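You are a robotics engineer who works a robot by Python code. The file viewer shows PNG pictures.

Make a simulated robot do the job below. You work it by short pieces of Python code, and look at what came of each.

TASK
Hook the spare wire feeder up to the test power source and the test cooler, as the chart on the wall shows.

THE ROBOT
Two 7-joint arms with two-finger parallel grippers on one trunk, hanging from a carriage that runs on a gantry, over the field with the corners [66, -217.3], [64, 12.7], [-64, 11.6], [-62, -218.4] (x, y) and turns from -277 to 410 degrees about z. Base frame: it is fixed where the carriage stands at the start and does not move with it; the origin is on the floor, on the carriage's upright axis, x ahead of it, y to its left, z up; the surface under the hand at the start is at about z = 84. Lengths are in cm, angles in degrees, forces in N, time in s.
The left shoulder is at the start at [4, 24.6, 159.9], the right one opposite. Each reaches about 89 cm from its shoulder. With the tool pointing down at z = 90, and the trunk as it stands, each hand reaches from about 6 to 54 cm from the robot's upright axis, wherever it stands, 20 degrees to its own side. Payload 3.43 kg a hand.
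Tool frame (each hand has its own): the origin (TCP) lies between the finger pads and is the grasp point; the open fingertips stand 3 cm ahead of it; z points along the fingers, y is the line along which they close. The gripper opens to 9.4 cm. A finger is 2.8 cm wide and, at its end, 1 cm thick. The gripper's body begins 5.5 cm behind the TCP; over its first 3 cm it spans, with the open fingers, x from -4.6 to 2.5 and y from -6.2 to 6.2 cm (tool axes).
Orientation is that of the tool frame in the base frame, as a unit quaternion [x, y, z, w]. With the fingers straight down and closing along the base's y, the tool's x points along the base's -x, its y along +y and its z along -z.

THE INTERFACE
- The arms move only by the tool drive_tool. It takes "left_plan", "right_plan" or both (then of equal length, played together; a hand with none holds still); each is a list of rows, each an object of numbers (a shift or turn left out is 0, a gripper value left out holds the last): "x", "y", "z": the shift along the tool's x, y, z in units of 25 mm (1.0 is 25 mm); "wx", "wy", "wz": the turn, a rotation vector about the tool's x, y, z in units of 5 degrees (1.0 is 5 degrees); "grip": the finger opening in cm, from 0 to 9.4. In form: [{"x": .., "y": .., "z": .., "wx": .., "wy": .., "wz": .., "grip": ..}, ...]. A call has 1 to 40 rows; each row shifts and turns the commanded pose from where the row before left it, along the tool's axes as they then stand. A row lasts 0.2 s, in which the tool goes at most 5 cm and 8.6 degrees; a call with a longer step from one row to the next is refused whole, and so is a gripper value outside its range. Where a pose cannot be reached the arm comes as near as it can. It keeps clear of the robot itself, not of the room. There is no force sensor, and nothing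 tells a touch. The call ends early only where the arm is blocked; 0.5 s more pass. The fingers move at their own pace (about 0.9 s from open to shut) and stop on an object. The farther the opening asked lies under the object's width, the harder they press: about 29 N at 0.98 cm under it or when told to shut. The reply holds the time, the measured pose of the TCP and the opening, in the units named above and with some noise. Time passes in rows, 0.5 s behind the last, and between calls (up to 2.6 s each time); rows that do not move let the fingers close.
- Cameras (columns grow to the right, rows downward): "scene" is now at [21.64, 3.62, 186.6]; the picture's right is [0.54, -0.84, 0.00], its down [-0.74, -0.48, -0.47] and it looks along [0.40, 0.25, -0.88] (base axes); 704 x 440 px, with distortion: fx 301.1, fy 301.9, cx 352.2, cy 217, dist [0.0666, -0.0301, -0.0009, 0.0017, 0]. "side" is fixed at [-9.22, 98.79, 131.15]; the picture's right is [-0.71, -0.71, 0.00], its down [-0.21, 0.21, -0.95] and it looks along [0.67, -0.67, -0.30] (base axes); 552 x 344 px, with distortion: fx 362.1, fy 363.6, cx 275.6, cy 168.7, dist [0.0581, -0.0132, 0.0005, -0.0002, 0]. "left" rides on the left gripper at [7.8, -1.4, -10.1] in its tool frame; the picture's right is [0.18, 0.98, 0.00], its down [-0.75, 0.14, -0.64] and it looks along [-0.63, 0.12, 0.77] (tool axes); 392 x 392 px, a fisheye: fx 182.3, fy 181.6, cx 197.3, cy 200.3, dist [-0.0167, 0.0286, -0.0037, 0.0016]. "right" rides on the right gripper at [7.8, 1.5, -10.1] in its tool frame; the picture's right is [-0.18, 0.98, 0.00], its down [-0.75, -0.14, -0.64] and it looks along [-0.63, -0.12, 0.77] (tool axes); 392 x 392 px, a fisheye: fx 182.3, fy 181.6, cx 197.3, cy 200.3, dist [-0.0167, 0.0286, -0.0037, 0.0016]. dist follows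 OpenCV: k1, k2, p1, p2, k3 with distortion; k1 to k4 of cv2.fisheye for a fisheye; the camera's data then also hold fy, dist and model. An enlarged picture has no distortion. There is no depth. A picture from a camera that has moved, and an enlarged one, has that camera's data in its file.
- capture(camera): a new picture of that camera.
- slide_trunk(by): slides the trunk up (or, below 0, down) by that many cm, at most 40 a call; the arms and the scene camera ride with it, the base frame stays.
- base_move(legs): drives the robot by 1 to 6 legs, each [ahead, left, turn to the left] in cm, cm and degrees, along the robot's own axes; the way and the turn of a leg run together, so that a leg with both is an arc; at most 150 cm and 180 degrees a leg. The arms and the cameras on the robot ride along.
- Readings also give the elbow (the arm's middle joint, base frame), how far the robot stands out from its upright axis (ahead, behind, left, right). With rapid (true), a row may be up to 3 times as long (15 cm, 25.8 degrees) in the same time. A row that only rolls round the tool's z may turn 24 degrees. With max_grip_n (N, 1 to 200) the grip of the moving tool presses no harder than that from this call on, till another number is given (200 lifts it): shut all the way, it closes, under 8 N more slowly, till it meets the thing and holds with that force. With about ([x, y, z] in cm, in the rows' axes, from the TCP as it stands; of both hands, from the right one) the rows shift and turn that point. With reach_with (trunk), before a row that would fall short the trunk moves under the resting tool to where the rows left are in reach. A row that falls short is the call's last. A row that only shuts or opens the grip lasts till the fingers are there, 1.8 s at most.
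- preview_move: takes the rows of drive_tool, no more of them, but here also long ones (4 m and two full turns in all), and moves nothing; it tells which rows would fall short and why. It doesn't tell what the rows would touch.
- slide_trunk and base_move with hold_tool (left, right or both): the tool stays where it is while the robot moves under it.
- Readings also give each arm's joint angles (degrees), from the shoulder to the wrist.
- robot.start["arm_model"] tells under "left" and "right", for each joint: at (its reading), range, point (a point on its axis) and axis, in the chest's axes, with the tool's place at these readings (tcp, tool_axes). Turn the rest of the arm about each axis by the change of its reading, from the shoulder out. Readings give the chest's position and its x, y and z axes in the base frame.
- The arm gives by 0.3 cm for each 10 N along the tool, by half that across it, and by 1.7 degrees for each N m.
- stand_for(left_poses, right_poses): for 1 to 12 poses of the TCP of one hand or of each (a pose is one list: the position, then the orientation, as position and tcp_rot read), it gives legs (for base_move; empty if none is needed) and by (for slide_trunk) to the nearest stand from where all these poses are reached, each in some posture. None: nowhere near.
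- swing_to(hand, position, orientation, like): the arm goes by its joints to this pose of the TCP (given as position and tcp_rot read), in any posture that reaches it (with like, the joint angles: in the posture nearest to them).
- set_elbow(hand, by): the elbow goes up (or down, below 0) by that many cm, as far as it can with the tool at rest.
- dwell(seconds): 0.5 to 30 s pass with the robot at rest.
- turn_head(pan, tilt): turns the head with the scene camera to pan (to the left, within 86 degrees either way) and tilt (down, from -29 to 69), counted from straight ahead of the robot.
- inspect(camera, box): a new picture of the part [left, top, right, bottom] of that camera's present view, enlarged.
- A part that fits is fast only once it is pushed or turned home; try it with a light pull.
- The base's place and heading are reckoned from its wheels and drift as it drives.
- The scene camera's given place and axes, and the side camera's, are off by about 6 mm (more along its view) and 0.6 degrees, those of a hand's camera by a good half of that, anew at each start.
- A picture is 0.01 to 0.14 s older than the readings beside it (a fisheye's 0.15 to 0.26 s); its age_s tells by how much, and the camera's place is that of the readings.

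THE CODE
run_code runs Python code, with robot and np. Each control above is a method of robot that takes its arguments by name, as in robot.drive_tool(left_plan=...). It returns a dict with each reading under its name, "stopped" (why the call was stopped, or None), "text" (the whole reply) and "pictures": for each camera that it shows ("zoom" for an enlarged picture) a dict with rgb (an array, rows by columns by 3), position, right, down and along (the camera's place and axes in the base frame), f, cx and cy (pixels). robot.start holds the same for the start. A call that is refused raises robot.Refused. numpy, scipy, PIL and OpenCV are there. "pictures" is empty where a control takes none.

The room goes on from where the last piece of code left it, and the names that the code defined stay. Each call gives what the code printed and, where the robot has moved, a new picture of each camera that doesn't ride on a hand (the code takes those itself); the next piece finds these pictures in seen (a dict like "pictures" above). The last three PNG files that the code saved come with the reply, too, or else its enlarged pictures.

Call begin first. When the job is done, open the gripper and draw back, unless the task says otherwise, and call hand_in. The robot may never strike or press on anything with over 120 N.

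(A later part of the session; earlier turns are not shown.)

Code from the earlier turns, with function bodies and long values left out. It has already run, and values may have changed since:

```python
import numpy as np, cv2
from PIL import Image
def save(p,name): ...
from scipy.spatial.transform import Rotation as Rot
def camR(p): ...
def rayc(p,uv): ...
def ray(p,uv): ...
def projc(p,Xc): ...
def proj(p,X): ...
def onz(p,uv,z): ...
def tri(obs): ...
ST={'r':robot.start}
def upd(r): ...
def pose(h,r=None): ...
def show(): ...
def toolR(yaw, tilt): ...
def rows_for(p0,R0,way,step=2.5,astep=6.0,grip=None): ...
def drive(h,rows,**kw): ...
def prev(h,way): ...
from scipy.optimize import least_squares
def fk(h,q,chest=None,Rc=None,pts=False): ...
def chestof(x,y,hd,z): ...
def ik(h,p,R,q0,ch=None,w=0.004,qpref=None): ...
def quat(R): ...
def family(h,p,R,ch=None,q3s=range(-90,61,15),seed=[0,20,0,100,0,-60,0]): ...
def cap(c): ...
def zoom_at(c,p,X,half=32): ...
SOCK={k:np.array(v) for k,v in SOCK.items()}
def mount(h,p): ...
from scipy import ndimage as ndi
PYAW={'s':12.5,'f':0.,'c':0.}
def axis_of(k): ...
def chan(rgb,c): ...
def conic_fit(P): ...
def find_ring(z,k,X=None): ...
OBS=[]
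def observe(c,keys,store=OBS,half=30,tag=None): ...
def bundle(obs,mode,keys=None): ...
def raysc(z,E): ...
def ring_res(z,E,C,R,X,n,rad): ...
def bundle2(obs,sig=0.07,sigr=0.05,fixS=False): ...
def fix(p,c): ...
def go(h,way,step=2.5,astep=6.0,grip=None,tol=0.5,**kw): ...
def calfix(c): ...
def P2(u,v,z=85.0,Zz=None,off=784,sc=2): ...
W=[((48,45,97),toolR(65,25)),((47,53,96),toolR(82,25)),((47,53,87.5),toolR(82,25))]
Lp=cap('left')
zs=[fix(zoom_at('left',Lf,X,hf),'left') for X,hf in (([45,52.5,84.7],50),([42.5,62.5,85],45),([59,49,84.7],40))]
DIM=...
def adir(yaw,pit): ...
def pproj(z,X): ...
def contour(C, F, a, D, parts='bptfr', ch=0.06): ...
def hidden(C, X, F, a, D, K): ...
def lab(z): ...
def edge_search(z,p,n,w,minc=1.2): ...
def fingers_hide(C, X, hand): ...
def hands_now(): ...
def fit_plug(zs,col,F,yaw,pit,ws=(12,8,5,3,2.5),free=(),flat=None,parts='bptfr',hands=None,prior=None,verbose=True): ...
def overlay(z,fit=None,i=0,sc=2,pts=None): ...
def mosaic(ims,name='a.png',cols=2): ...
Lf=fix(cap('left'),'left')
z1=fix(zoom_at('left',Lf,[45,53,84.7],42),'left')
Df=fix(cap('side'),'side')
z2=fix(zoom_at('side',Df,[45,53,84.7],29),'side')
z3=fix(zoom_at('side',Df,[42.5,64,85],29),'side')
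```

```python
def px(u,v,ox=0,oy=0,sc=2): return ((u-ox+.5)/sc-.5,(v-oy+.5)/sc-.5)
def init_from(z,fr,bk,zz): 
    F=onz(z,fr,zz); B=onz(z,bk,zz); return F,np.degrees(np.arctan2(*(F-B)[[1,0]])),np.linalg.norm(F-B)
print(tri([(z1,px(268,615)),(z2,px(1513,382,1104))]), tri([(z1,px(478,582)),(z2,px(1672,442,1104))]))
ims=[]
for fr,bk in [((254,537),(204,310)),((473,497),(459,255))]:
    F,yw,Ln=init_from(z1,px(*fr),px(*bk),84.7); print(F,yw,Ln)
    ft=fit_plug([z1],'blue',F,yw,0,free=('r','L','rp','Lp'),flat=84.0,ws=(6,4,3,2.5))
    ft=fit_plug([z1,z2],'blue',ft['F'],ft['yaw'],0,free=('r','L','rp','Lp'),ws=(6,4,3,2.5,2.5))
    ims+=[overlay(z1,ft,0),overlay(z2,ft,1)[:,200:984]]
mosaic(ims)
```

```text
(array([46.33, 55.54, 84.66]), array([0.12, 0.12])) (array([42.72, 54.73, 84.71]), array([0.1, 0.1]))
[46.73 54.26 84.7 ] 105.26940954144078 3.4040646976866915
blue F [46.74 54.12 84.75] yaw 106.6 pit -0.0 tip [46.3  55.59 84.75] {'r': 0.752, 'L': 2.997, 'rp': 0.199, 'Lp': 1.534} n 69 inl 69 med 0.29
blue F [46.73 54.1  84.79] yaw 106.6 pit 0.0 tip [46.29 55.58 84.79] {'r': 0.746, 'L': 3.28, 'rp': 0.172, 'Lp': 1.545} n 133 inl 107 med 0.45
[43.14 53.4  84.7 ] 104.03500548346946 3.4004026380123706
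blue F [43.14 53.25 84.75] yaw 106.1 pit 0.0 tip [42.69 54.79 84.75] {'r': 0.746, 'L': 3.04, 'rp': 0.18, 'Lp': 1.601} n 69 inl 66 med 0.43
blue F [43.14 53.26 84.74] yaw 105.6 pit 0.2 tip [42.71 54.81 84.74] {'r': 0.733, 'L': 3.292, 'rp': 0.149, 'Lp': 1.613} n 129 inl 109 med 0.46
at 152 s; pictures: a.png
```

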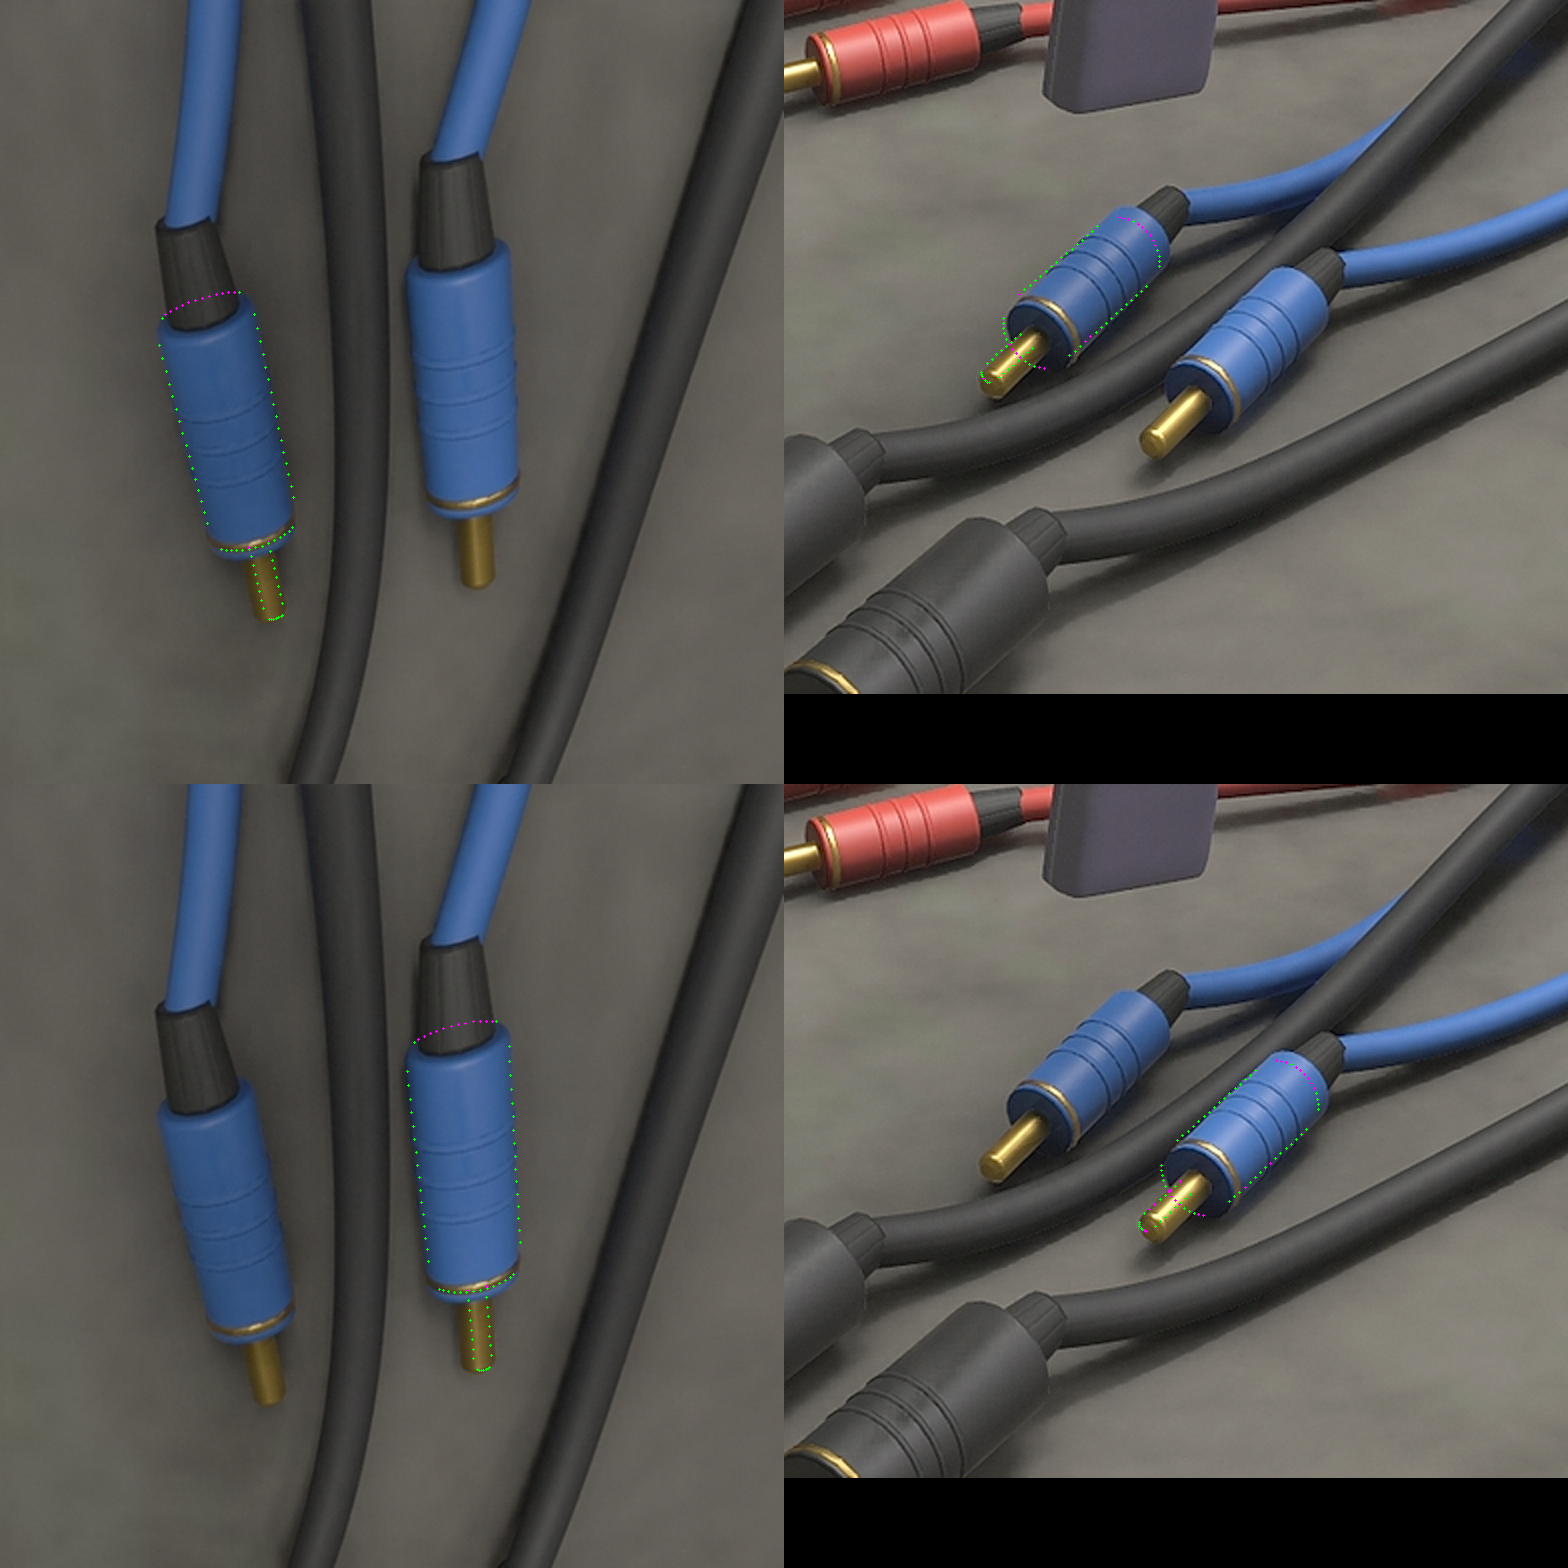

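```python
DIM['blue']=dict(r=0.75,L=3.4,rp=0.275,Lp=1.4); DIM['red']=dict(DIM['blue'])
def feat(z,c):
    key='ft_'+c
    if key not in z:
        a=np.dstack([ndi.gaussian_filter(z['rgb'][...,i].astype(float),0.8) for i in range(3)]); R,G,B=a[...,0],a[...,1],a[...,2]; S=R+G+B+25
        if c=='gold': v=np.clip((np.minimum(R,G*1.35)-B)/S,0,0.26)/0.26
        elif c=='blue': v=np.clip((B-R)/S,0.03,0.33)/0.3
        elif c=='red': v=np.clip((R-G)/S,0.02,0.36)/0.34
        elif c=='yellow': v=np.clip(((R+G)/2-B)/S,0.02,0.32)/0.3
        elif c=='grey': v=np.log(S)/0.8
        elif c=='black': v=None
        z[key]=v
    return z[key]
def edge_col(z,p,n,w,c,minc=0.09):
    im=feat(z,c)
    if im is None: return edge_search(z,p,n,w,0.9)
    s=np.arange(-w-1.5,w+1.51,0.5); Q=p[:,None,:]+n[:,None,:]*s[None,:,None]; H,W=im.shape[:2]
    V=ndi.map_coordinates(im,[Q[...,1],Q[...,0]],order=1,mode='nearest'); G=np.maximum(V[:,:-2]-V[:,2:],0); sm=s[1:-1]
    i=np.argmax(G*np.exp(-0.5*(sm/(0.9*w))**2),1); off=np.zeros(len(p)); ok=np.zeros(len(p),bool)
    for j in range(len(p)):
        lo,hi=max(i[j]-3,0),min(i[j]+4,len(sm)); g=G[j,lo:hi]**2; off[j]=(g*sm[lo:hi]).sum()/max(g.sum(),1e-12)
        ok[j]=G[j,i[j]]>minc and 0<i[j]<len(sm)-1 and 2<p[j,0]<W-3 and 2<p[j,1]<H-3
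    return p+n*off[:,None],ok
def fit_plug(zs,col,F,yaw,pit,ws=(12,8,5,3,2.5),free=(),flat=None,parts='bptfr',hands=None,prior=None,verbose=True,extra=None):
    D=dict(DIM[col]); x=np.r_[F,yaw,pit,[D[k] for k in free]]; x0=x.copy()
    def un(x):
        DD=dict(D); DD.update(zip(free,x[5:])); return x[:3],adir(x[3],x[4]),DD
    for w in ws:
        F,a,DD=un(x); M=[]
        for z in zs:
            X,N,K=contour(z['position'],F,a,DD,z.get('parts',parts)); p=pproj(z,X); n=pproj(z,X+0.01*N)-p; n/=np.linalg.norm(n,axis=1)[:,None]
            for k in 'bp':
                m=K==k
                if m.any():
                    tg=pproj(z,X[m]+0.01*a)-p[m]; tg/=np.linalg.norm(tg,axis=1)[:,None]; nn=np.c_[-tg[:,1],tg[:,0]]; n[m]=nn*np.sign((nn*n[m]).sum(1))[:,None]
            e=p.copy(); ok=np.zeros(len(p),bool); m=np.isin(K,['p','t'])
            if m.any(): e[m],ok[m]=edge_col(z,p[m],n[m],w,'gold')
            if (~m).any(): e[~m],ok[~m]=edge_col(z,p[~m],n[~m],w,col)
            ok&=~hidden(z['position'],X,F,a,DD,K)
            for hd in (hands or []): ok&=~fingers_hide(z['position'],X,hd)
            M.append((e,n,ok,K))
        def f(x):
            F,a,DD=un(x); res=[]
            for z,(e,n,ok,K) in zip(zs,M):
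                X,_,_=contour(z['position'],F,a,DD,z.get('parts',parts)); res.append((((pproj(z,X)-e)*n).sum(1))[ok])
            return np.concatenate(res)
        def g(x):
            r=f(x); sc=max(w/3,0.8); r=np.sign(r)*sc*np.sqrt(np.log1p((r/sc)**2))
            r=np.r_[r,(x[:5]-x0[:5])/np.array(prior if prior is not None else [1,1,1,15,10]),(x[5:]-x0[5:])/0.3]
            if flat is not None: r=np.r_[r,(x[2]-flat-un(x)[2]['r'])/0.01,x[4]/0.2]
            return r
        x=least_squares(g,x,x_scale=np.r_[[0.1]*3,1,1,[0.1]*len(free)]).x
    r=f(x); F,a,DD=un(x)
    if verbose: print(col,'F',F,'yaw %.1f pit %.1f'%(x[3],x[4]),'tip',F+a*DD['Lp'],{k:round(float(DD[k]),3) for k in free},'n',[int(m[2].sum()) for m in M],'inl',int((np.abs(r)<1).sum()),'med %.2f'%np.median(np.abs(r)))
    return dict(F=F,a=a,yaw=x[3],pit=x[4],D=DD,M=M,tip=F+a*DD['Lp'],col=col)
ims=[];FT=[]
for fr,bk in [((254,537),(204,310)),((473,497),(459,255))]:
    F,yw,Ln=init_from(z1,px(*fr),px(*bk),84.75)
    ft=fit_plug([z1],'blue',F,yw,0,free=('r','rp','Lp'),flat=84.0,ws=(4,3,2.5)); FT.append(ft)
    ims+=[overlay(z1,ft,0)]
mosaic(ims)
F=FT[0]['F'];a=FT[0]['a'];nrm=np.cross([0,0,1],a)
for uv in [(345,200),(355,300),(360,400),(360,500),(352,600)]:
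    X=onz(z1,px(*uv),84.42); print('black cable: along',((X-F)@a).round(2),'side',((X-F)@nrm).round(2))
print(np.linalg.norm(onz(z1,px(334,450),84.42)-onz(z1,px(388,450),84.42)))
```

```text
blue F [46.74 54.27 84.75] yaw 105.4 pit -0.0 tip [46.38 55.59 84.75] {'r': 0.747, 'rp': 0.282, 'Lp': 1.376} n [69] inl 69 med 0.18
blue F [43.16 53.4  84.75] yaw 104.6 pit -0.0 tip [42.8  54.79 84.75] {'r': 0.749, 'rp': 0.279, 'Lp': 1.428} n [69] inl 69 med 0.21
black cable: along -4.21 side 2.28
black cable: along -2.98 side 2.22
black cable: along -1.62 side 2.09
black cable: along -0.11 side 1.86
black cable: along 1.57 side 1.45
0.8809174357591459
at 152 s; pictures: a.png
```

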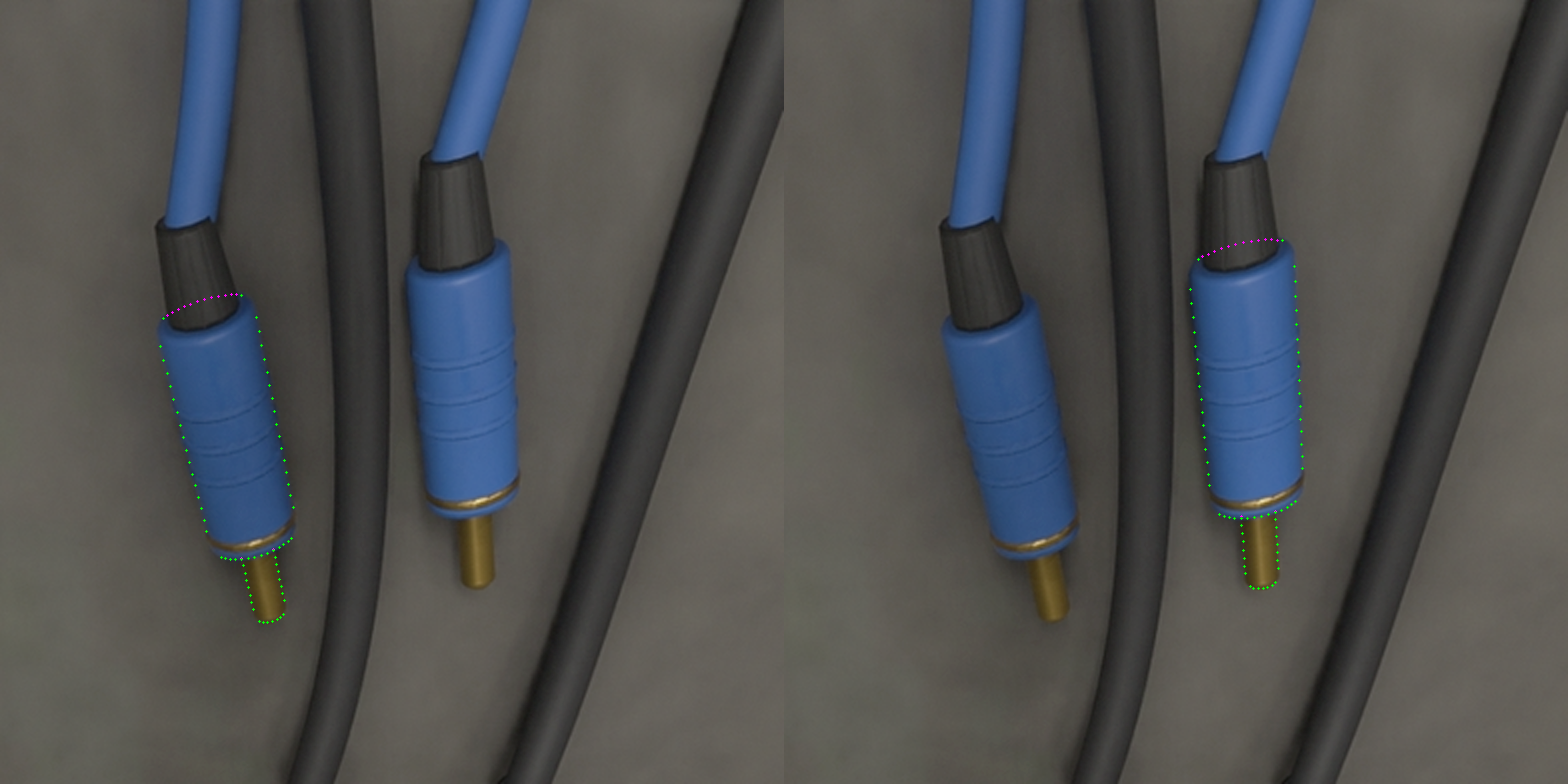

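```python
TILT=25
def mk_mount(h):
    ob=[o for o in OBS if o['cam']==h]; zz=[fix(o['z'],h) for o in ob]
    m=np.mean([o['tcp'][1].T@(z['position']-o['tcp'][0]) for o,z in zip(ob,zz)],0); R=Rot.from_matrix([o['tcp'][1].T@camR(z) for o,z in zip(ob,zz)]).mean().as_matrix()
    return m,R
MOUNT={h:mk_mount(h) for h in('left','right')}; print(MOUNT)
def tcp_from_cam(h,z):
    m,Rm=MOUNT[h]; R=camR(z)@Rm.T; return z['position']-R@m,R
def grasp_pose(ft,back=3.0,side=0.0,z=87.4,tilt=None):
    a=adir(ft['yaw'],0); n=np.cross([0,0,1],a); p=ft['F']-back*a+side*n; p[2]=z
    return p,toolR(ft['yaw'],TILT if tilt is None else tilt)
def look_plug(h,ft,half=42,flat=84.0,ws=(10,6,4,3,2.5),**kw):
    c=fix(cap(h),h); z=fix(zoom_at(h,c,ft['F']-ft['a']*1.2,half),h)
    f2=fit_plug([z],ft['col'],ft['F'],ft['yaw'],ft['pit'],flat=flat,ws=ws,hands=[(*tcp_from_cam(h,z),ST['r'][h+'_width'])],**kw); return f2,z
ft=FT[0]; gp,gR=grasp_pose(ft,side=-0.45)
W=[(gp+[0,0,6],gR),(gp+[0,0,2.2],gR)]; print(prev('left',W+[(gp,gR)]))
go('left',W,step=1.5,grip=2.7); upd(robot.dwell(seconds=1)); show()
ft,z=look_plug('left',ft); t,R=tcp_from_cam('left',z); print('tcp by cam',t,'read',pose('left')[0],'want',grasp_pose(ft,side=-0.45)[0])
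zs_=zoom_at('side',fix(cap('side'),'side'),gp,29)
mosaic([overlay(z,ft),overlay(zs_)[:,160:944]])
```

```text
{'left': (array([  8.01,  -1.4 , -10.87]), array([[ 0.19, -0.75, -0.63],
       [ 0.98,  0.15,  0.12],
       [ 0.  , -0.64,  0.77]])), 'right': (array([ 7.49,  1.53, -9.64]), array([[-0.18, -0.76, -0.63],
       [ 0.98, -0.15, -0.11],
       [-0.01, -0.64,  0.77]]))}
every row is in reach
left [47.95 51.28 89.76] z [-0.11  0.41 -0.91] x [ 0.24 -0.87 -0.42] w 2.68 q [-11.4, 23.3, 12.2, 94.2, -31.2, -89.8, 127.9] elb [15.03, 40.05, 112.81]
right [ 59.84 -18.01 102.91] z [ 0.07  0.41 -0.91] x [-0.16 -0.89 -0.42] w 9.35 q [7.7, -11.0, 5.7, 105.0, 35.3, -113.2, -117.1] elb [25.47, -17.19, 111.13]
base [14.27, 1.62, -0.0] chest [14.29, 1.48, 144.05] t 154.6
blue F [46.62 53.91 84.75] yaw 102.9 pit 0.1 tip [46.31 55.27 84.75] {} n [53] inl 35 med 0.70
tcp by cam [47.69 51.12 89.79] read [47.95 51.28 89.76] want [47.73 51.08 87.4 ]
at 155 s; pictures: scene, side, a.png
```

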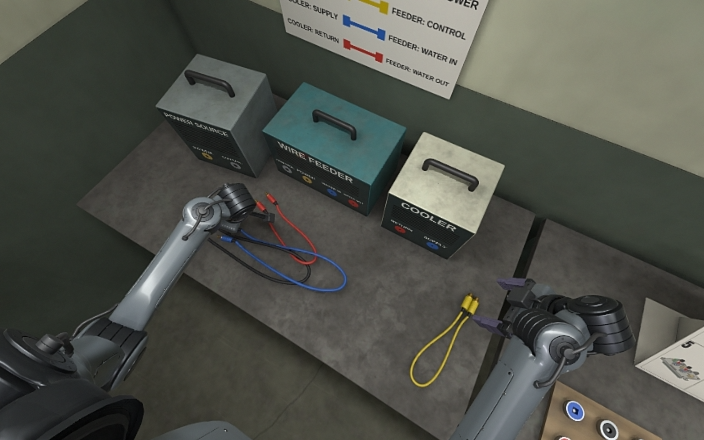

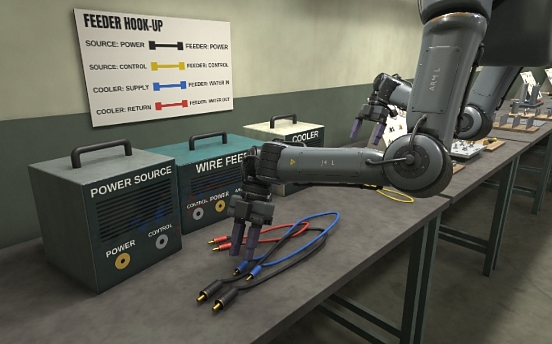

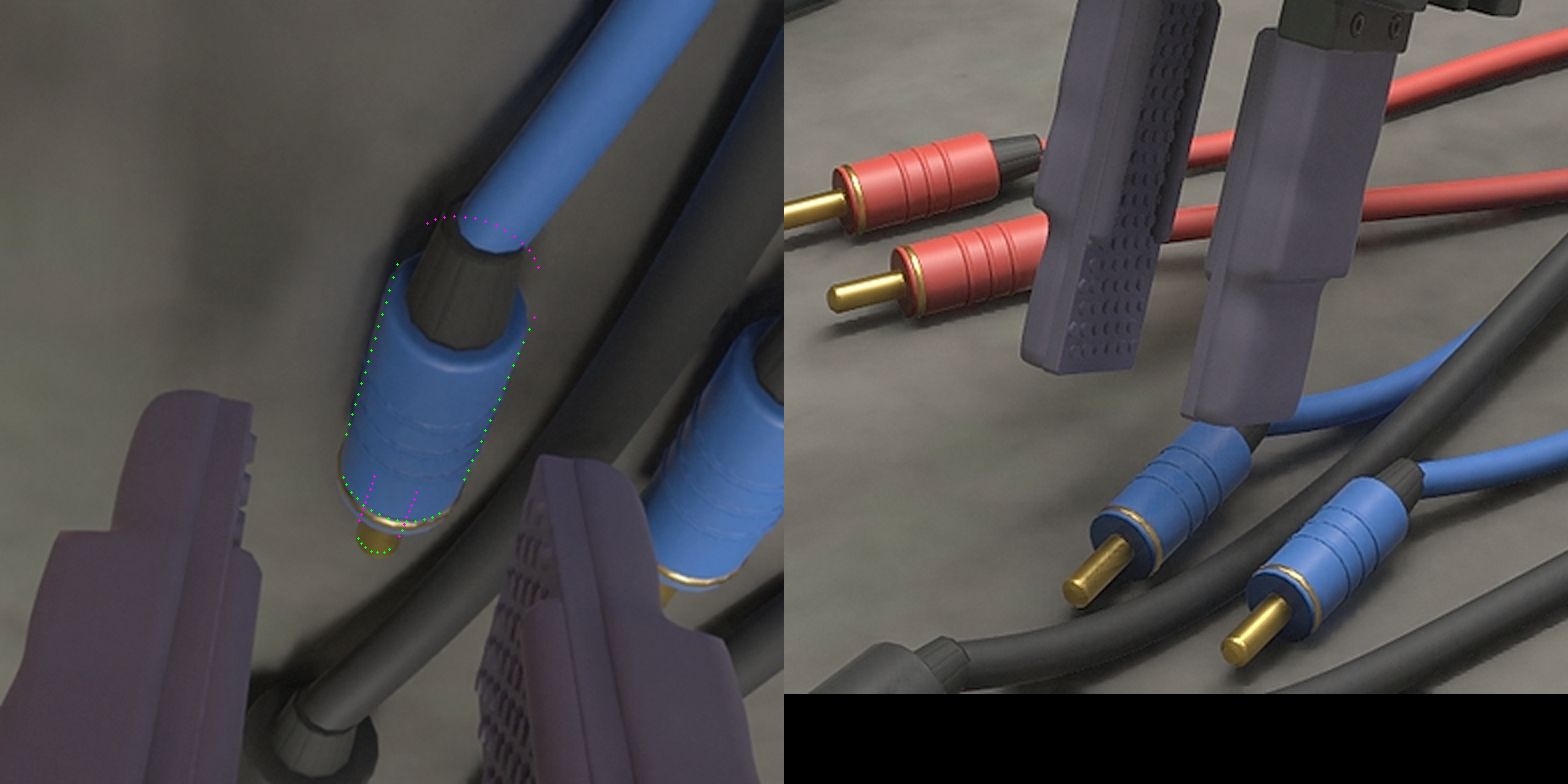

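```python
for k in DIM: DIM[k].update(sg=0.22,rb=0.55)
_contour=contour
def contour(C,F,a,D,parts='bptgo',ch=0.06):
    base=''.join(c for c in parts if c in 'bptfr'); P,N,K=_contour(C,F,a,D,base,ch); P,N,K=list(P),list(N),list(K)
    v=C-F; al=v@a; w=v-al*a; e1=w/np.linalg.norm(w); e2=np.cross(a,e1)
    def near(r,s,out,n,k,span):
        for t in np.linspace(-span,span,n):
            nn=np.cos(t)*e1+np.sin(t)*e2; X=F+a*s+r*nn; m=np.cross(np.cross(a,nn),X-C); m/=np.linalg.norm(m)
            if m@a*out<0: m=-m
            P.append(X);N.append(m);K.append(k)
    if 'g' in parts: near(D['r']+0.005,-D['sg'],1,12,'g',1.0)
    if 'o' in parts: near(D['rb'],-D['L'],-1,12,'o',1.1)
    return np.array(P),np.array(N),np.array(K)
_ov=overlay
def overlay(z,fit=None,i=0,sc=2,pts=None):
    if fit: z=dict(z); z.setdefault('parts',fit.get('parts','bptgo'))
    return _ov(z,fit,i,sc,pts)
_fp=fit_plug
def fit_plug(zs,col,F,yaw,pit,parts='bptgo',**kw):
    f=_fp(zs,col,F,yaw,pit,parts=parts,**kw); f['parts']=parts; return f
fa=fit_plug([z1],'blue',FT[0]['F'],FT[0]['yaw'],0,parts='bptfgo',free=('sg','rb','L'),flat=84.0,ws=(2.5,2,2))
DIM['blue'].update(sg=float(fa['D']['sg'])); DIM['red']=dict(DIM['blue'])
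fb=fit_plug([z],'blue',FT[0]['F']-[0.1,0.1,0],FT[0]['yaw'],0,ws=(10,6,4,3,2.5),prior=[1,1,0.2,10,2])
print('want',grasp_pose(fb,side=-0.45)[0],'tcp by cam',t, 'in tool',R.T@(fb['F']-t),R.T@fb['a'])
mosaic([overlay(z1,fa),overlay(z,fb)])
```

```text
blue F [46.74 54.26 84.75] yaw 105.4 pit -0.0 tip [46.37 55.61 84.75] {'sg': 0.331, 'rb': 0.442, 'L': 3.323} n [91] inl 91 med 0.18
blue F [46.5  54.24 84.65] yaw 104.2 pit -4.1 tip [46.16 55.6  84.56] {} n [65] inl 49 med 0.53
want [47.68 51.45 87.4 ] tcp by cam [47.69 51.12 89.79] in tool [-0.85  0.35  6.05] [-0.87 -0.02  0.49]
at 155 s; pictures: a.png
```

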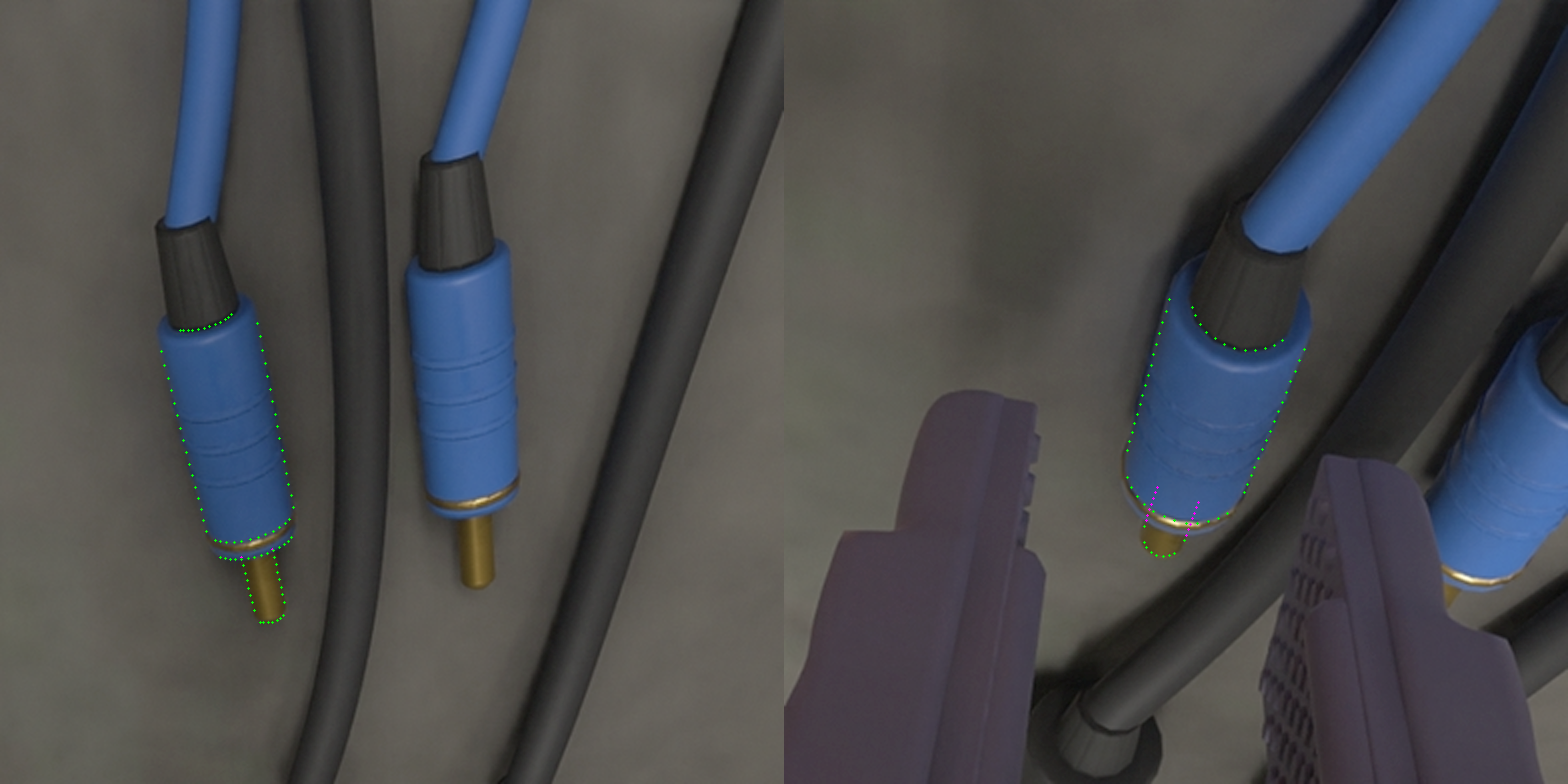

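```python
def rel(h,d,dR=None,step=0.6,astep=2.0,grip=None,pad=0,**kw):
    p,R=pose(h); rows=rows_for(p,R,[(p+np.array(d,float),R if dR is None else dR@R)],step,astep,grip)+[dict()]*0
    rows+= [dict(x=0.0)]*pad
    r=drive(h,rows,**kw); p2,R2=pose(h); return p2-p
a=adir(105,0); n=np.cross([0,0,1],a)
print(rel('left',0.25*a-0.1*n)); print(rel('left',[0,0,-2.4],step=0.4)); show()
c=fix(cap('left'),'left'); zA=fix(zoom_at('left',c,FT[0]['F']-a*1.5,42),'left'); print(tcp_from_cam('left',c)[0])
zs_=zoom_at('side',fix(cap('side'),'side'),gp-[0,0,2],29)
mosaic([overlay(zA),overlay(zs_)[:,160:944]])
```

```text
[-0.03  0.25  0.18]
[ 0.11 -0.07 -2.38]
left [48.03 51.46 87.56] z [-0.11  0.41 -0.91] x [ 0.24 -0.87 -0.42] w 2.68 q [-10.7, 25.6, 8.3, 89.8, -28.8, -85.9, 129.1] elb [15.58, 40.98, 113.44]
right [ 59.85 -18.   102.91] z [ 0.07  0.41 -0.91] x [-0.16 -0.89 -0.42] w 9.35 q [7.7, -11.0, 5.7, 105.0, 35.3, -113.2, -117.1] elb [25.47, -17.19, 111.13]
base [14.27, 1.62, -0.0] chest [14.3, 1.49, 144.06] t 156.8
[47.96 51.55 87.5 ]
at 157 s; pictures: scene, side, a.png
```

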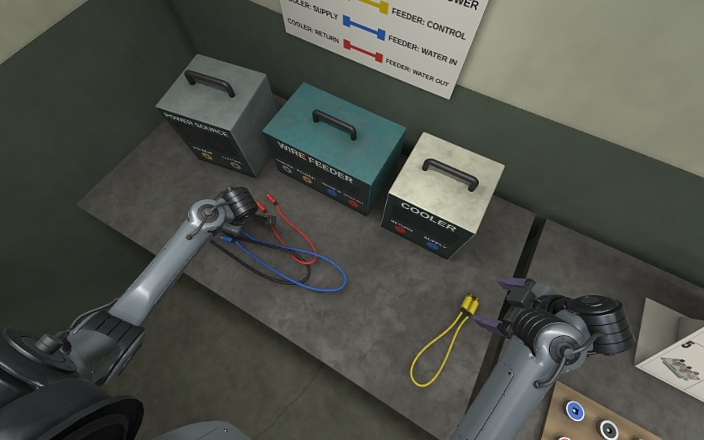

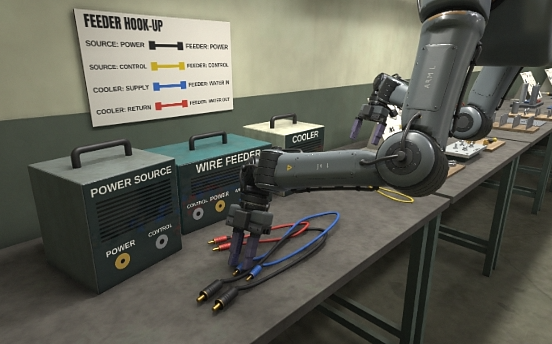

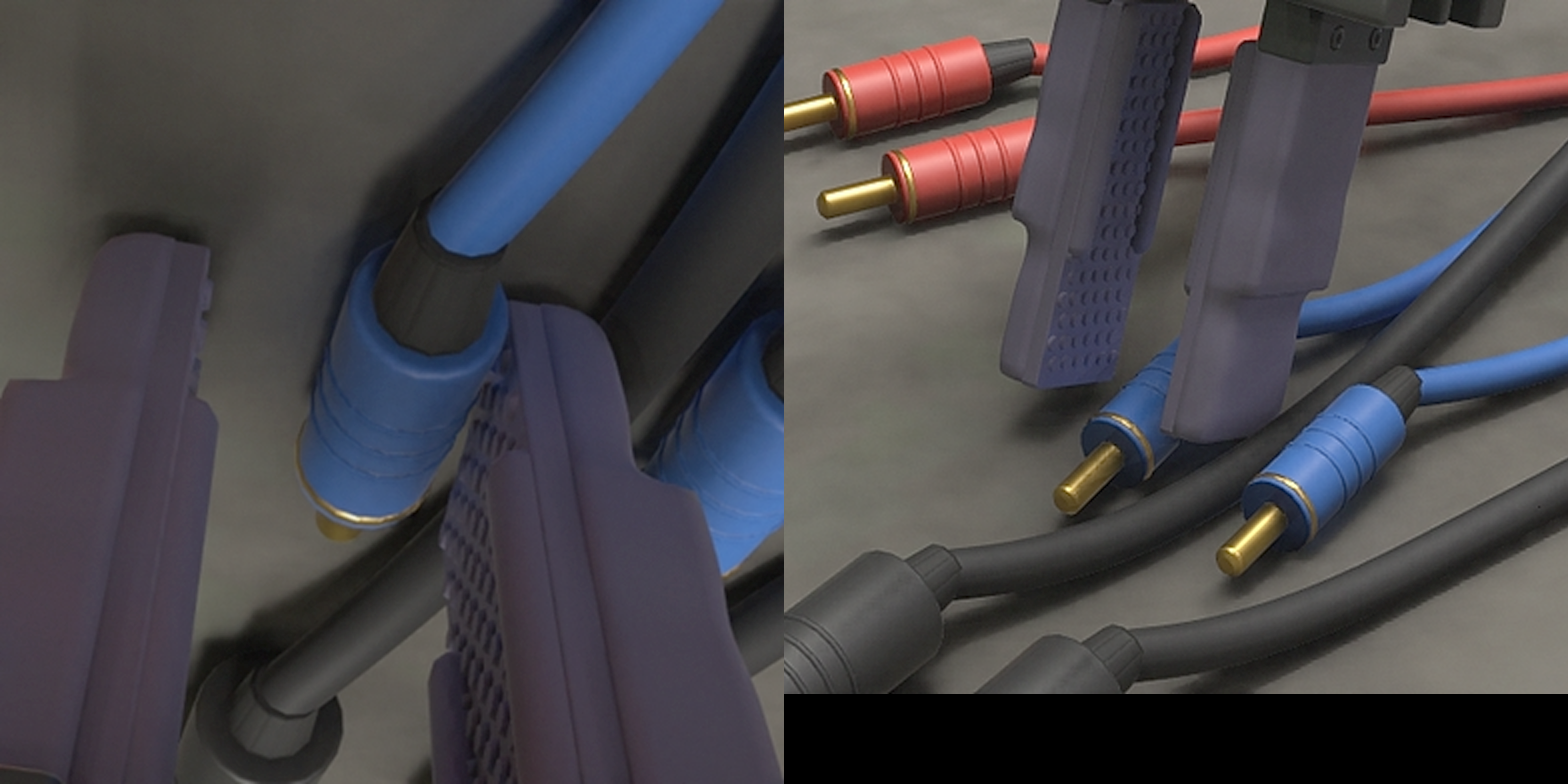

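```python
print(rel('left',[0,0,-0.12]))
r=upd(robot.drive_tool(left_plan=[dict(grip=2.2),dict(grip=1.8),dict(grip=1.5),dict(grip=0.0)],max_grip_n=200)); upd(robot.dwell(seconds=0.5)); show()
c=fix(cap('left'),'left'); zA=fix(zoom_at('left',c,FT[0]['F']-a*1.5,42),'left'); t,R=tcp_from_cam('left',c); print(t)
f1=fit_plug([zA],'blue',t+3.0*a+[0,0,84.75-t[2]],105,0,ws=(10,6,4,3,2.5),prior=[1,1,0.1,5,0.3],free=('rb',),hands=[(t,R,1.5)]); print('in tool',R.T@(f1['F']-t),R.T@f1['a'])
print(rel('left',[0,0,7],step=1.0))
c=fix(cap('left'),'left'); t,R=tcp_from_cam('left',c); zB=fix(zoom_at('left',c,t+1.5*a-[0,0,2.65],42),'left')
mosaic([overlay(zA,f1),overlay(zB)])
```

```text
[ 0.1   0.06 -0.16]
left [47.99 51.46 87.33] z [-0.11  0.41 -0.91] x [ 0.24 -0.87 -0.42] w 1.36 q [-10.5, 25.7, 8.1, 89.4, -28.6, -85.8, 129.0] elb [16.0, 41.28, 113.36]
right [ 59.84 -18.01 102.91] z [ 0.07  0.41 -0.91] x [-0.16 -0.89 -0.42] w 9.35 q [7.7, -11.0, 5.7, 105.0, 35.3, -113.2, -117.1] elb [25.47, -17.19, 111.13]
base [14.27, 1.62, -0.0] chest [14.29, 1.48, 144.05] t 159.6
[48.02 51.51 87.16]
blue F [47.5  53.96 84.79] yaw 102.8 pit -0.1 tip [47.19 55.33 84.79] {'rb': 0.874} n [27] inl 19 med 0.31
in tool [-1.26 -0.14  3.21] [-0.9  -0.04  0.42]
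[-0.12  0.04  6.89]
at 161 s; pictures: scene, side, a.png
```

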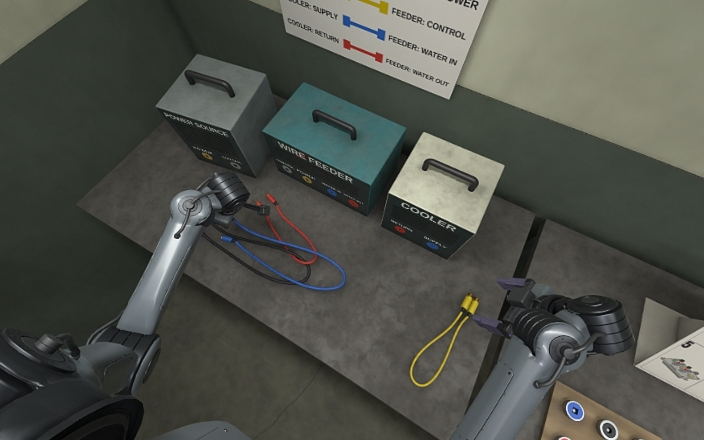

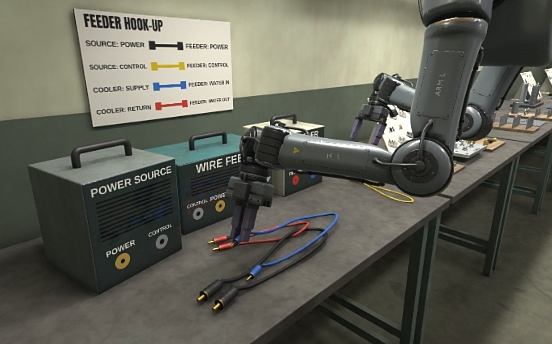

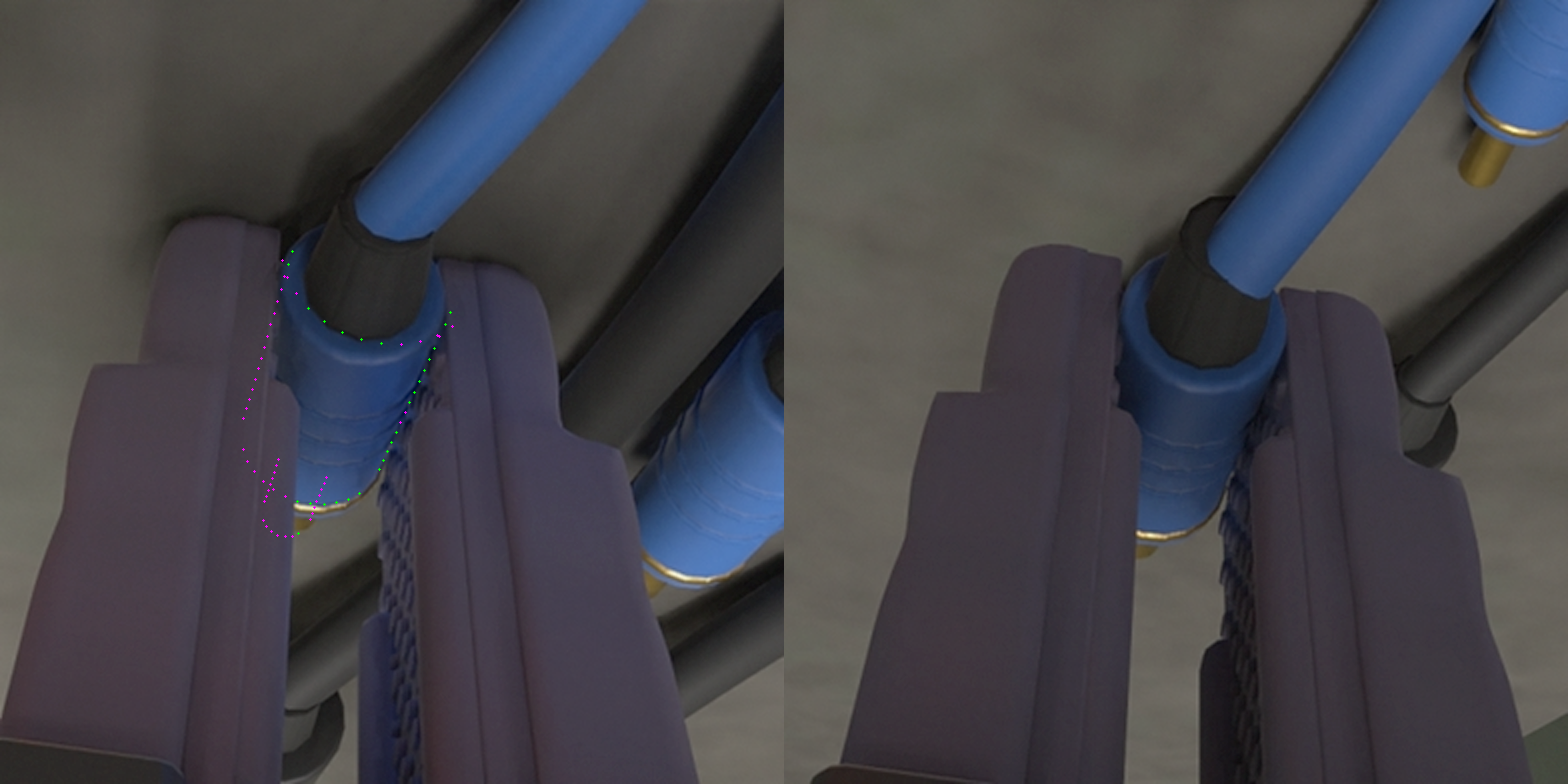

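```python
W=[((52,44,100),toolR(90,25)),((58,30,101),toolR(62,25)),((61,16,100),toolR(35,25)),((63,-1,96),toolR(2,25))]
print(prev('left',W))
go('left',W[:3],step=1.8,astep=4); show()
```

```text
every row is in reach
left [ 61.2   16.14 100.2 ] z [ 0.35  0.24 -0.91] x [-0.74 -0.52 -0.42] w 1.36 q [11.3, 9.9, -23.0, 102.1, -56.0, -98.9, 112.9] elb [27.6, 30.68, 111.54]
right [ 59.85 -18.01 102.91] z [ 0.07  0.41 -0.91] x [-0.16 -0.89 -0.42] w 9.35 q [7.7, -11.0, 5.7, 105.0, 35.3, -113.2, -117.1] elb [25.75, -16.93, 111.3]
base [14.27, 1.62, -0.0] chest [14.3, 1.48, 144.06] t 166.7
at 167 s; pictures: scene, side
```

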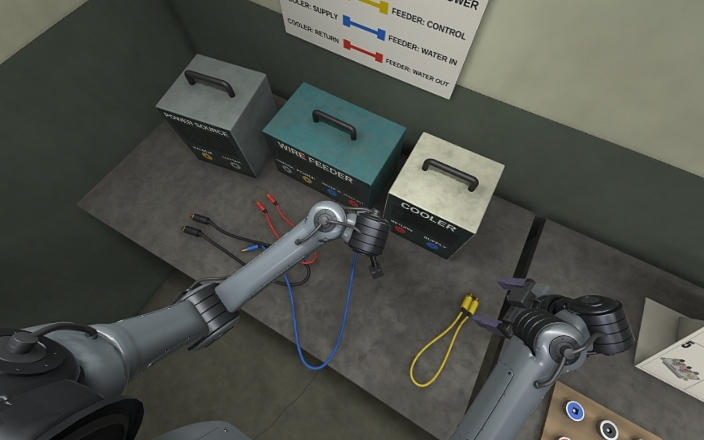

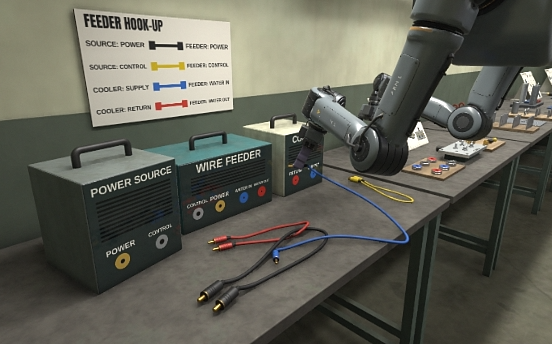

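```python
k='cS'; A=axis_of(k); Ri=toolR(PYAW['c'],25)
pre=SOCK[k]-A*(4.2+2.0)+[0,0,2.55]
W=[((63,4,96),toolR(12,25)),(pre,Ri)]; print(prev('left',W)); go('left',W,step=1.5,astep=4)
W=[((64,-17,93),toolR(88,35))]; print(prev('right',W)); go('right',W,step=1.5); upd(robot.dwell(seconds=1)); show()
cl=fix(cap('left'),'left'); cr=fix(cap('right'),'right'); t,R=tcp_from_cam('left',cl); Fg=t+2.75*A-[0,0,2.55]
zl=fix(zoom_at('left',cl,Fg,40),'left'); zr=fix(zoom_at('right',cr,Fg+A*0.8,34),'right')
mosaic([overlay(cl),overlay(cr),overlay(zl,pts=[Fg,SOCK[k]]),overlay(zr,pts=[Fg,SOCK[k]])])
```

```text
every row is in reach
right hand would fall short: row 1 (row 1: the arm would meet the robot's body; short by 7.1 cm and 8.0 degrees; another posture of the arm reaches the last pose; with reach_with the robot looks for a place from which the rows are in reach)
  miss right [ 2.49  0.53 -6.3 ] 8.03
["right hand out of reach, approached as far as the arm can: row 4 (row 4: the arm would meet the robot's body; short by 1.4 cm and 2.0 degrees)", "right joints allow a turn about the tool's z of: [80.0, 0.0]"]
Traceback (most recent call last):
  File "code40", line 5, in <module>
    W=[((64,-17,93),toolR(88,35))]; print(prev('right',W)); go('right',W,step=1.5); upd(robot.dwell(seconds=1)); show()
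                                                            ~~^^^^^^^^^^^^^^^^^^^^
  File "code24", line 8, in go
    if np.linalg.norm(e)>1.5 or ea>4: raise RuntimeError('move fell short')
                                      ^^^^^^^^^^^^^^^^^^^^^^^^^^^^^^^^^^^^^
RuntimeError: move fell short
at 172 s; pictures: scene, side
```

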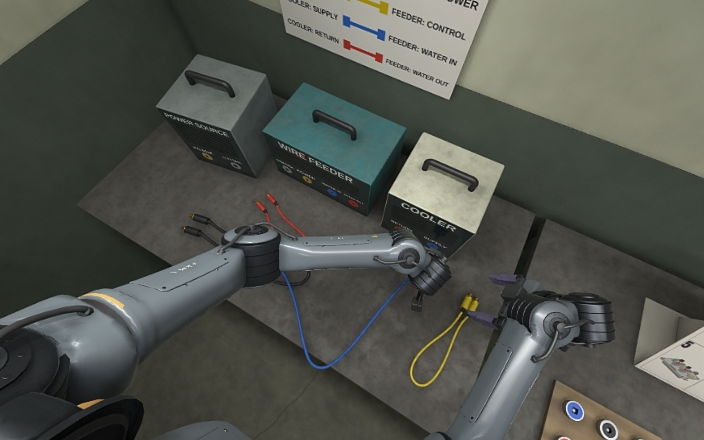

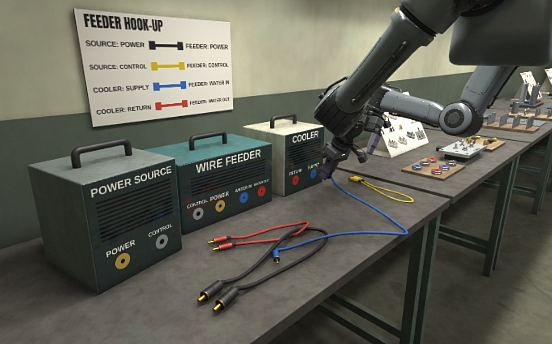

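```python
show()
r=upd(robot.set_elbow(hand='right',by=8)); show()
for p,yw,tl in [((64,-17,93),88,35),((63,-16,93),75,35),((62,-15,93),65,35),((62,-15,92),65,25)]:
    print(p,yw,tl,prev('right',[(p,toolR(yw,tl))]))
```

```text
left [64.32 -1.85 91.67] z [ 0.42  0.01 -0.91] x [-0.91 -0.01 -0.42] w 1.36 q [38.7, 7.1, -69.1, 72.0, -40.2, -65.8, 106.8] elb [40.27, 27.71, 118.36]
right [ 61.51 -17.53  99.3 ] z [ 0.06  0.48 -0.88] x [-0.11 -0.87 -0.48] w 9.35 q [12.1, -11.3, 7.1, 93.5, 51.1, -111.0, -137.0] elb [28.47, -16.74, 112.18]
base [14.27, 1.62, -0.0] chest [14.25, 1.54, 143.88] t 171.6
left [64.33 -1.85 91.68] z [ 0.42  0.01 -0.91] x [-0.91 -0.01 -0.42] w 1.36 q [38.7, 7.1, -69.1, 72.0, -40.2, -65.8, 106.8] elb [40.27, 27.71, 118.36]
right [ 61.51 -17.51  99.31] z [ 0.06  0.48 -0.88] x [-0.11 -0.87 -0.48] w 9.35 q [12.1, -11.3, 7.0, 93.5, 51.0, -111.0, -136.9] elb [28.25, -17.02, 112.04]
base [14.27, 1.62, -0.0] chest [14.25, 1.54, 143.88] t 172.1
(64, -17, 93) 88 35 right hand would fall short: row 1 (row 1: the arm would meet the robot's body; short by 3.3 cm and 4.0 degrees; another posture of the arm reaches the last pose; with reach_with the robot looks for a place from which the rows are in reach)
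(63, -16, 93) 75 35 right hand would fall short: row 1 (row 1: the arm would meet the robot's body; short by 4.4 cm and 7.0 degrees; another posture of the arm reaches the last pose; with reach_with the robot looks for a place from which the rows are in reach)
(62, -15, 93) 65 35 right hand would fall short: row 1 (row 1: the arm would meet the robot's body; short by 6.8 cm and 19.0 degrees; another posture of the arm reaches the last pose; with reach_with the robot looks for a place from which the rows are in reach)
(62, -15, 92) 65 25 right hand would fall short: row 1 (row 1: the arm would meet the robot's body; short by 5.1 cm and 12.0 degrees; another posture of the arm reaches the last pose; with reach_with the robot looks for a place from which the rows are in reach)
at 172 s; pictures: scene, side
```

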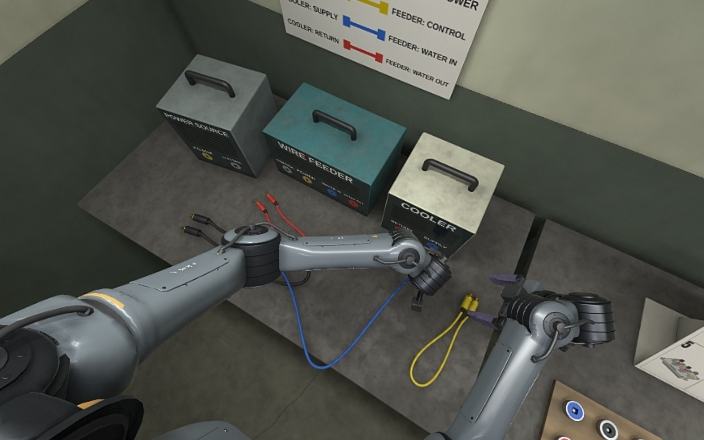

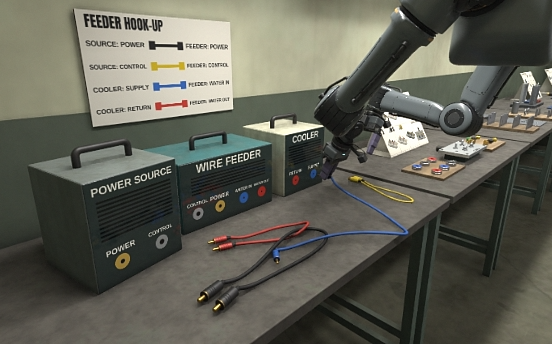

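```python
tp=np.array([62,-19,101.]); tR=toolR(80,30)
fam=family('right',tp,tR,seed=[10,40,-60,90,60,-50,-100],q3s=range(-105,31,15))
for m,q in fam: print(round(m),np.round(q),fk('right',q,pts=True)[2][3])
print()
for m,q in family('right',np.array([64,-17,93.]),toolR(88,35),seed=[10,40,-60,90,0,-50,-60],q3s=range(-105,31,15)): print(round(m),np.round(q),fk('right',q,pts=True)[2][3])
```

```text
4 [  13.  -15.   15.   98.   36. -111. -126.] [ 28.33 -14.95 112.43]

42 [  66.   42. -105.   77.  -35.   18.   38.] [ 42.67 -43.56 132.04]
40 [ 58.  42. -90.  75. -44.  14.  30.] [ 41.08 -43.66 129.34]
31 [ 49.  41. -75.  73. -53.   8.  23.] [ 39.59 -43.16 126.62]
22 [ 42.  38. -60.  71. -62.   1.  16.] [ 38.19 -42.05 123.91]
15 [ 35.  34. -45.  68. -69.  -7.  10.] [ 36.91 -40.3  121.26]
7 [ 30.  28. -30.  66. -77. -17.   4.] [ 35.86 -37.86 118.82]
1 [ 27.  22. -15.  63. -83. -29.  -2.] [ 35.18 -34.79 116.81]
at 172 s; pictures: none, as the robot has not moved
```

```python
def jpath(h,q1,n=11):
    q0=np.array(ST['r'][h+'_joint angles']); out=[]
    for s in np.linspace(0,1,n):
        p,R,P=fk(h,q0+(np.array(q1)-q0)*s,pts=True); out.append(np.r_[p+3*R[:,2],P[5],P[3]])
    return np.array(out)
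W=[((58,-22,106),toolR(60,15))]; print(prev('right',W))
tp=np.array([56,-22,106.]); tR=toolR(85,35)
fam=family('right',tp,tR,seed=[50,40,-90,90,-40,10,30],q3s=[-105,-90,-75])
for m,q in fam: print(round(m),np.round(q))
print(jpath('right',fam[1][1]))
```

```text
every row is in reach
33 [  78.   67. -105.  111.  -42.   11.   46.]
34 [ 67.  67. -90. 110. -48.  10.  44.]
30 [ 55.  67. -75. 109. -54.   8.  41.]
[[ 61.68 -16.08  96.46  60.51 -26.56 115.77  28.24 -16.83 111.97]
 [ 70.27 -20.98 101.84  64.4  -24.48 122.75  31.39 -20.93 112.59]
 [ 78.16 -23.   109.88  66.32 -21.46 128.36  34.24 -25.06 113.93]
 [ 83.84 -21.38 118.51  66.74 -18.25 131.99  36.63 -29.19 115.93]
 [ 86.56 -16.8  125.13  66.22 -15.65 133.45  38.45 -33.27 118.49]
 [ 86.36 -11.1  127.8   65.22 -14.34 132.97  39.56 -37.24 121.48]
 [ 83.79  -6.62 125.95  64.02 -14.8  131.07  39.9  -41.04 124.77]
 [ 79.34  -5.25 120.56  62.63 -17.19 128.44  39.39 -44.61 128.2 ]
 [ 73.24  -7.71 113.65  60.87 -21.33 125.7   38.   -47.88 131.59]
 [ 65.47 -13.32 107.42  58.43 -26.78 123.34  35.76 -50.77 134.77]
 [ 56.15 -20.29 103.54  55.05 -32.85 121.57  32.72 -53.21 137.56]]
at 172 s; pictures: scene, side
```

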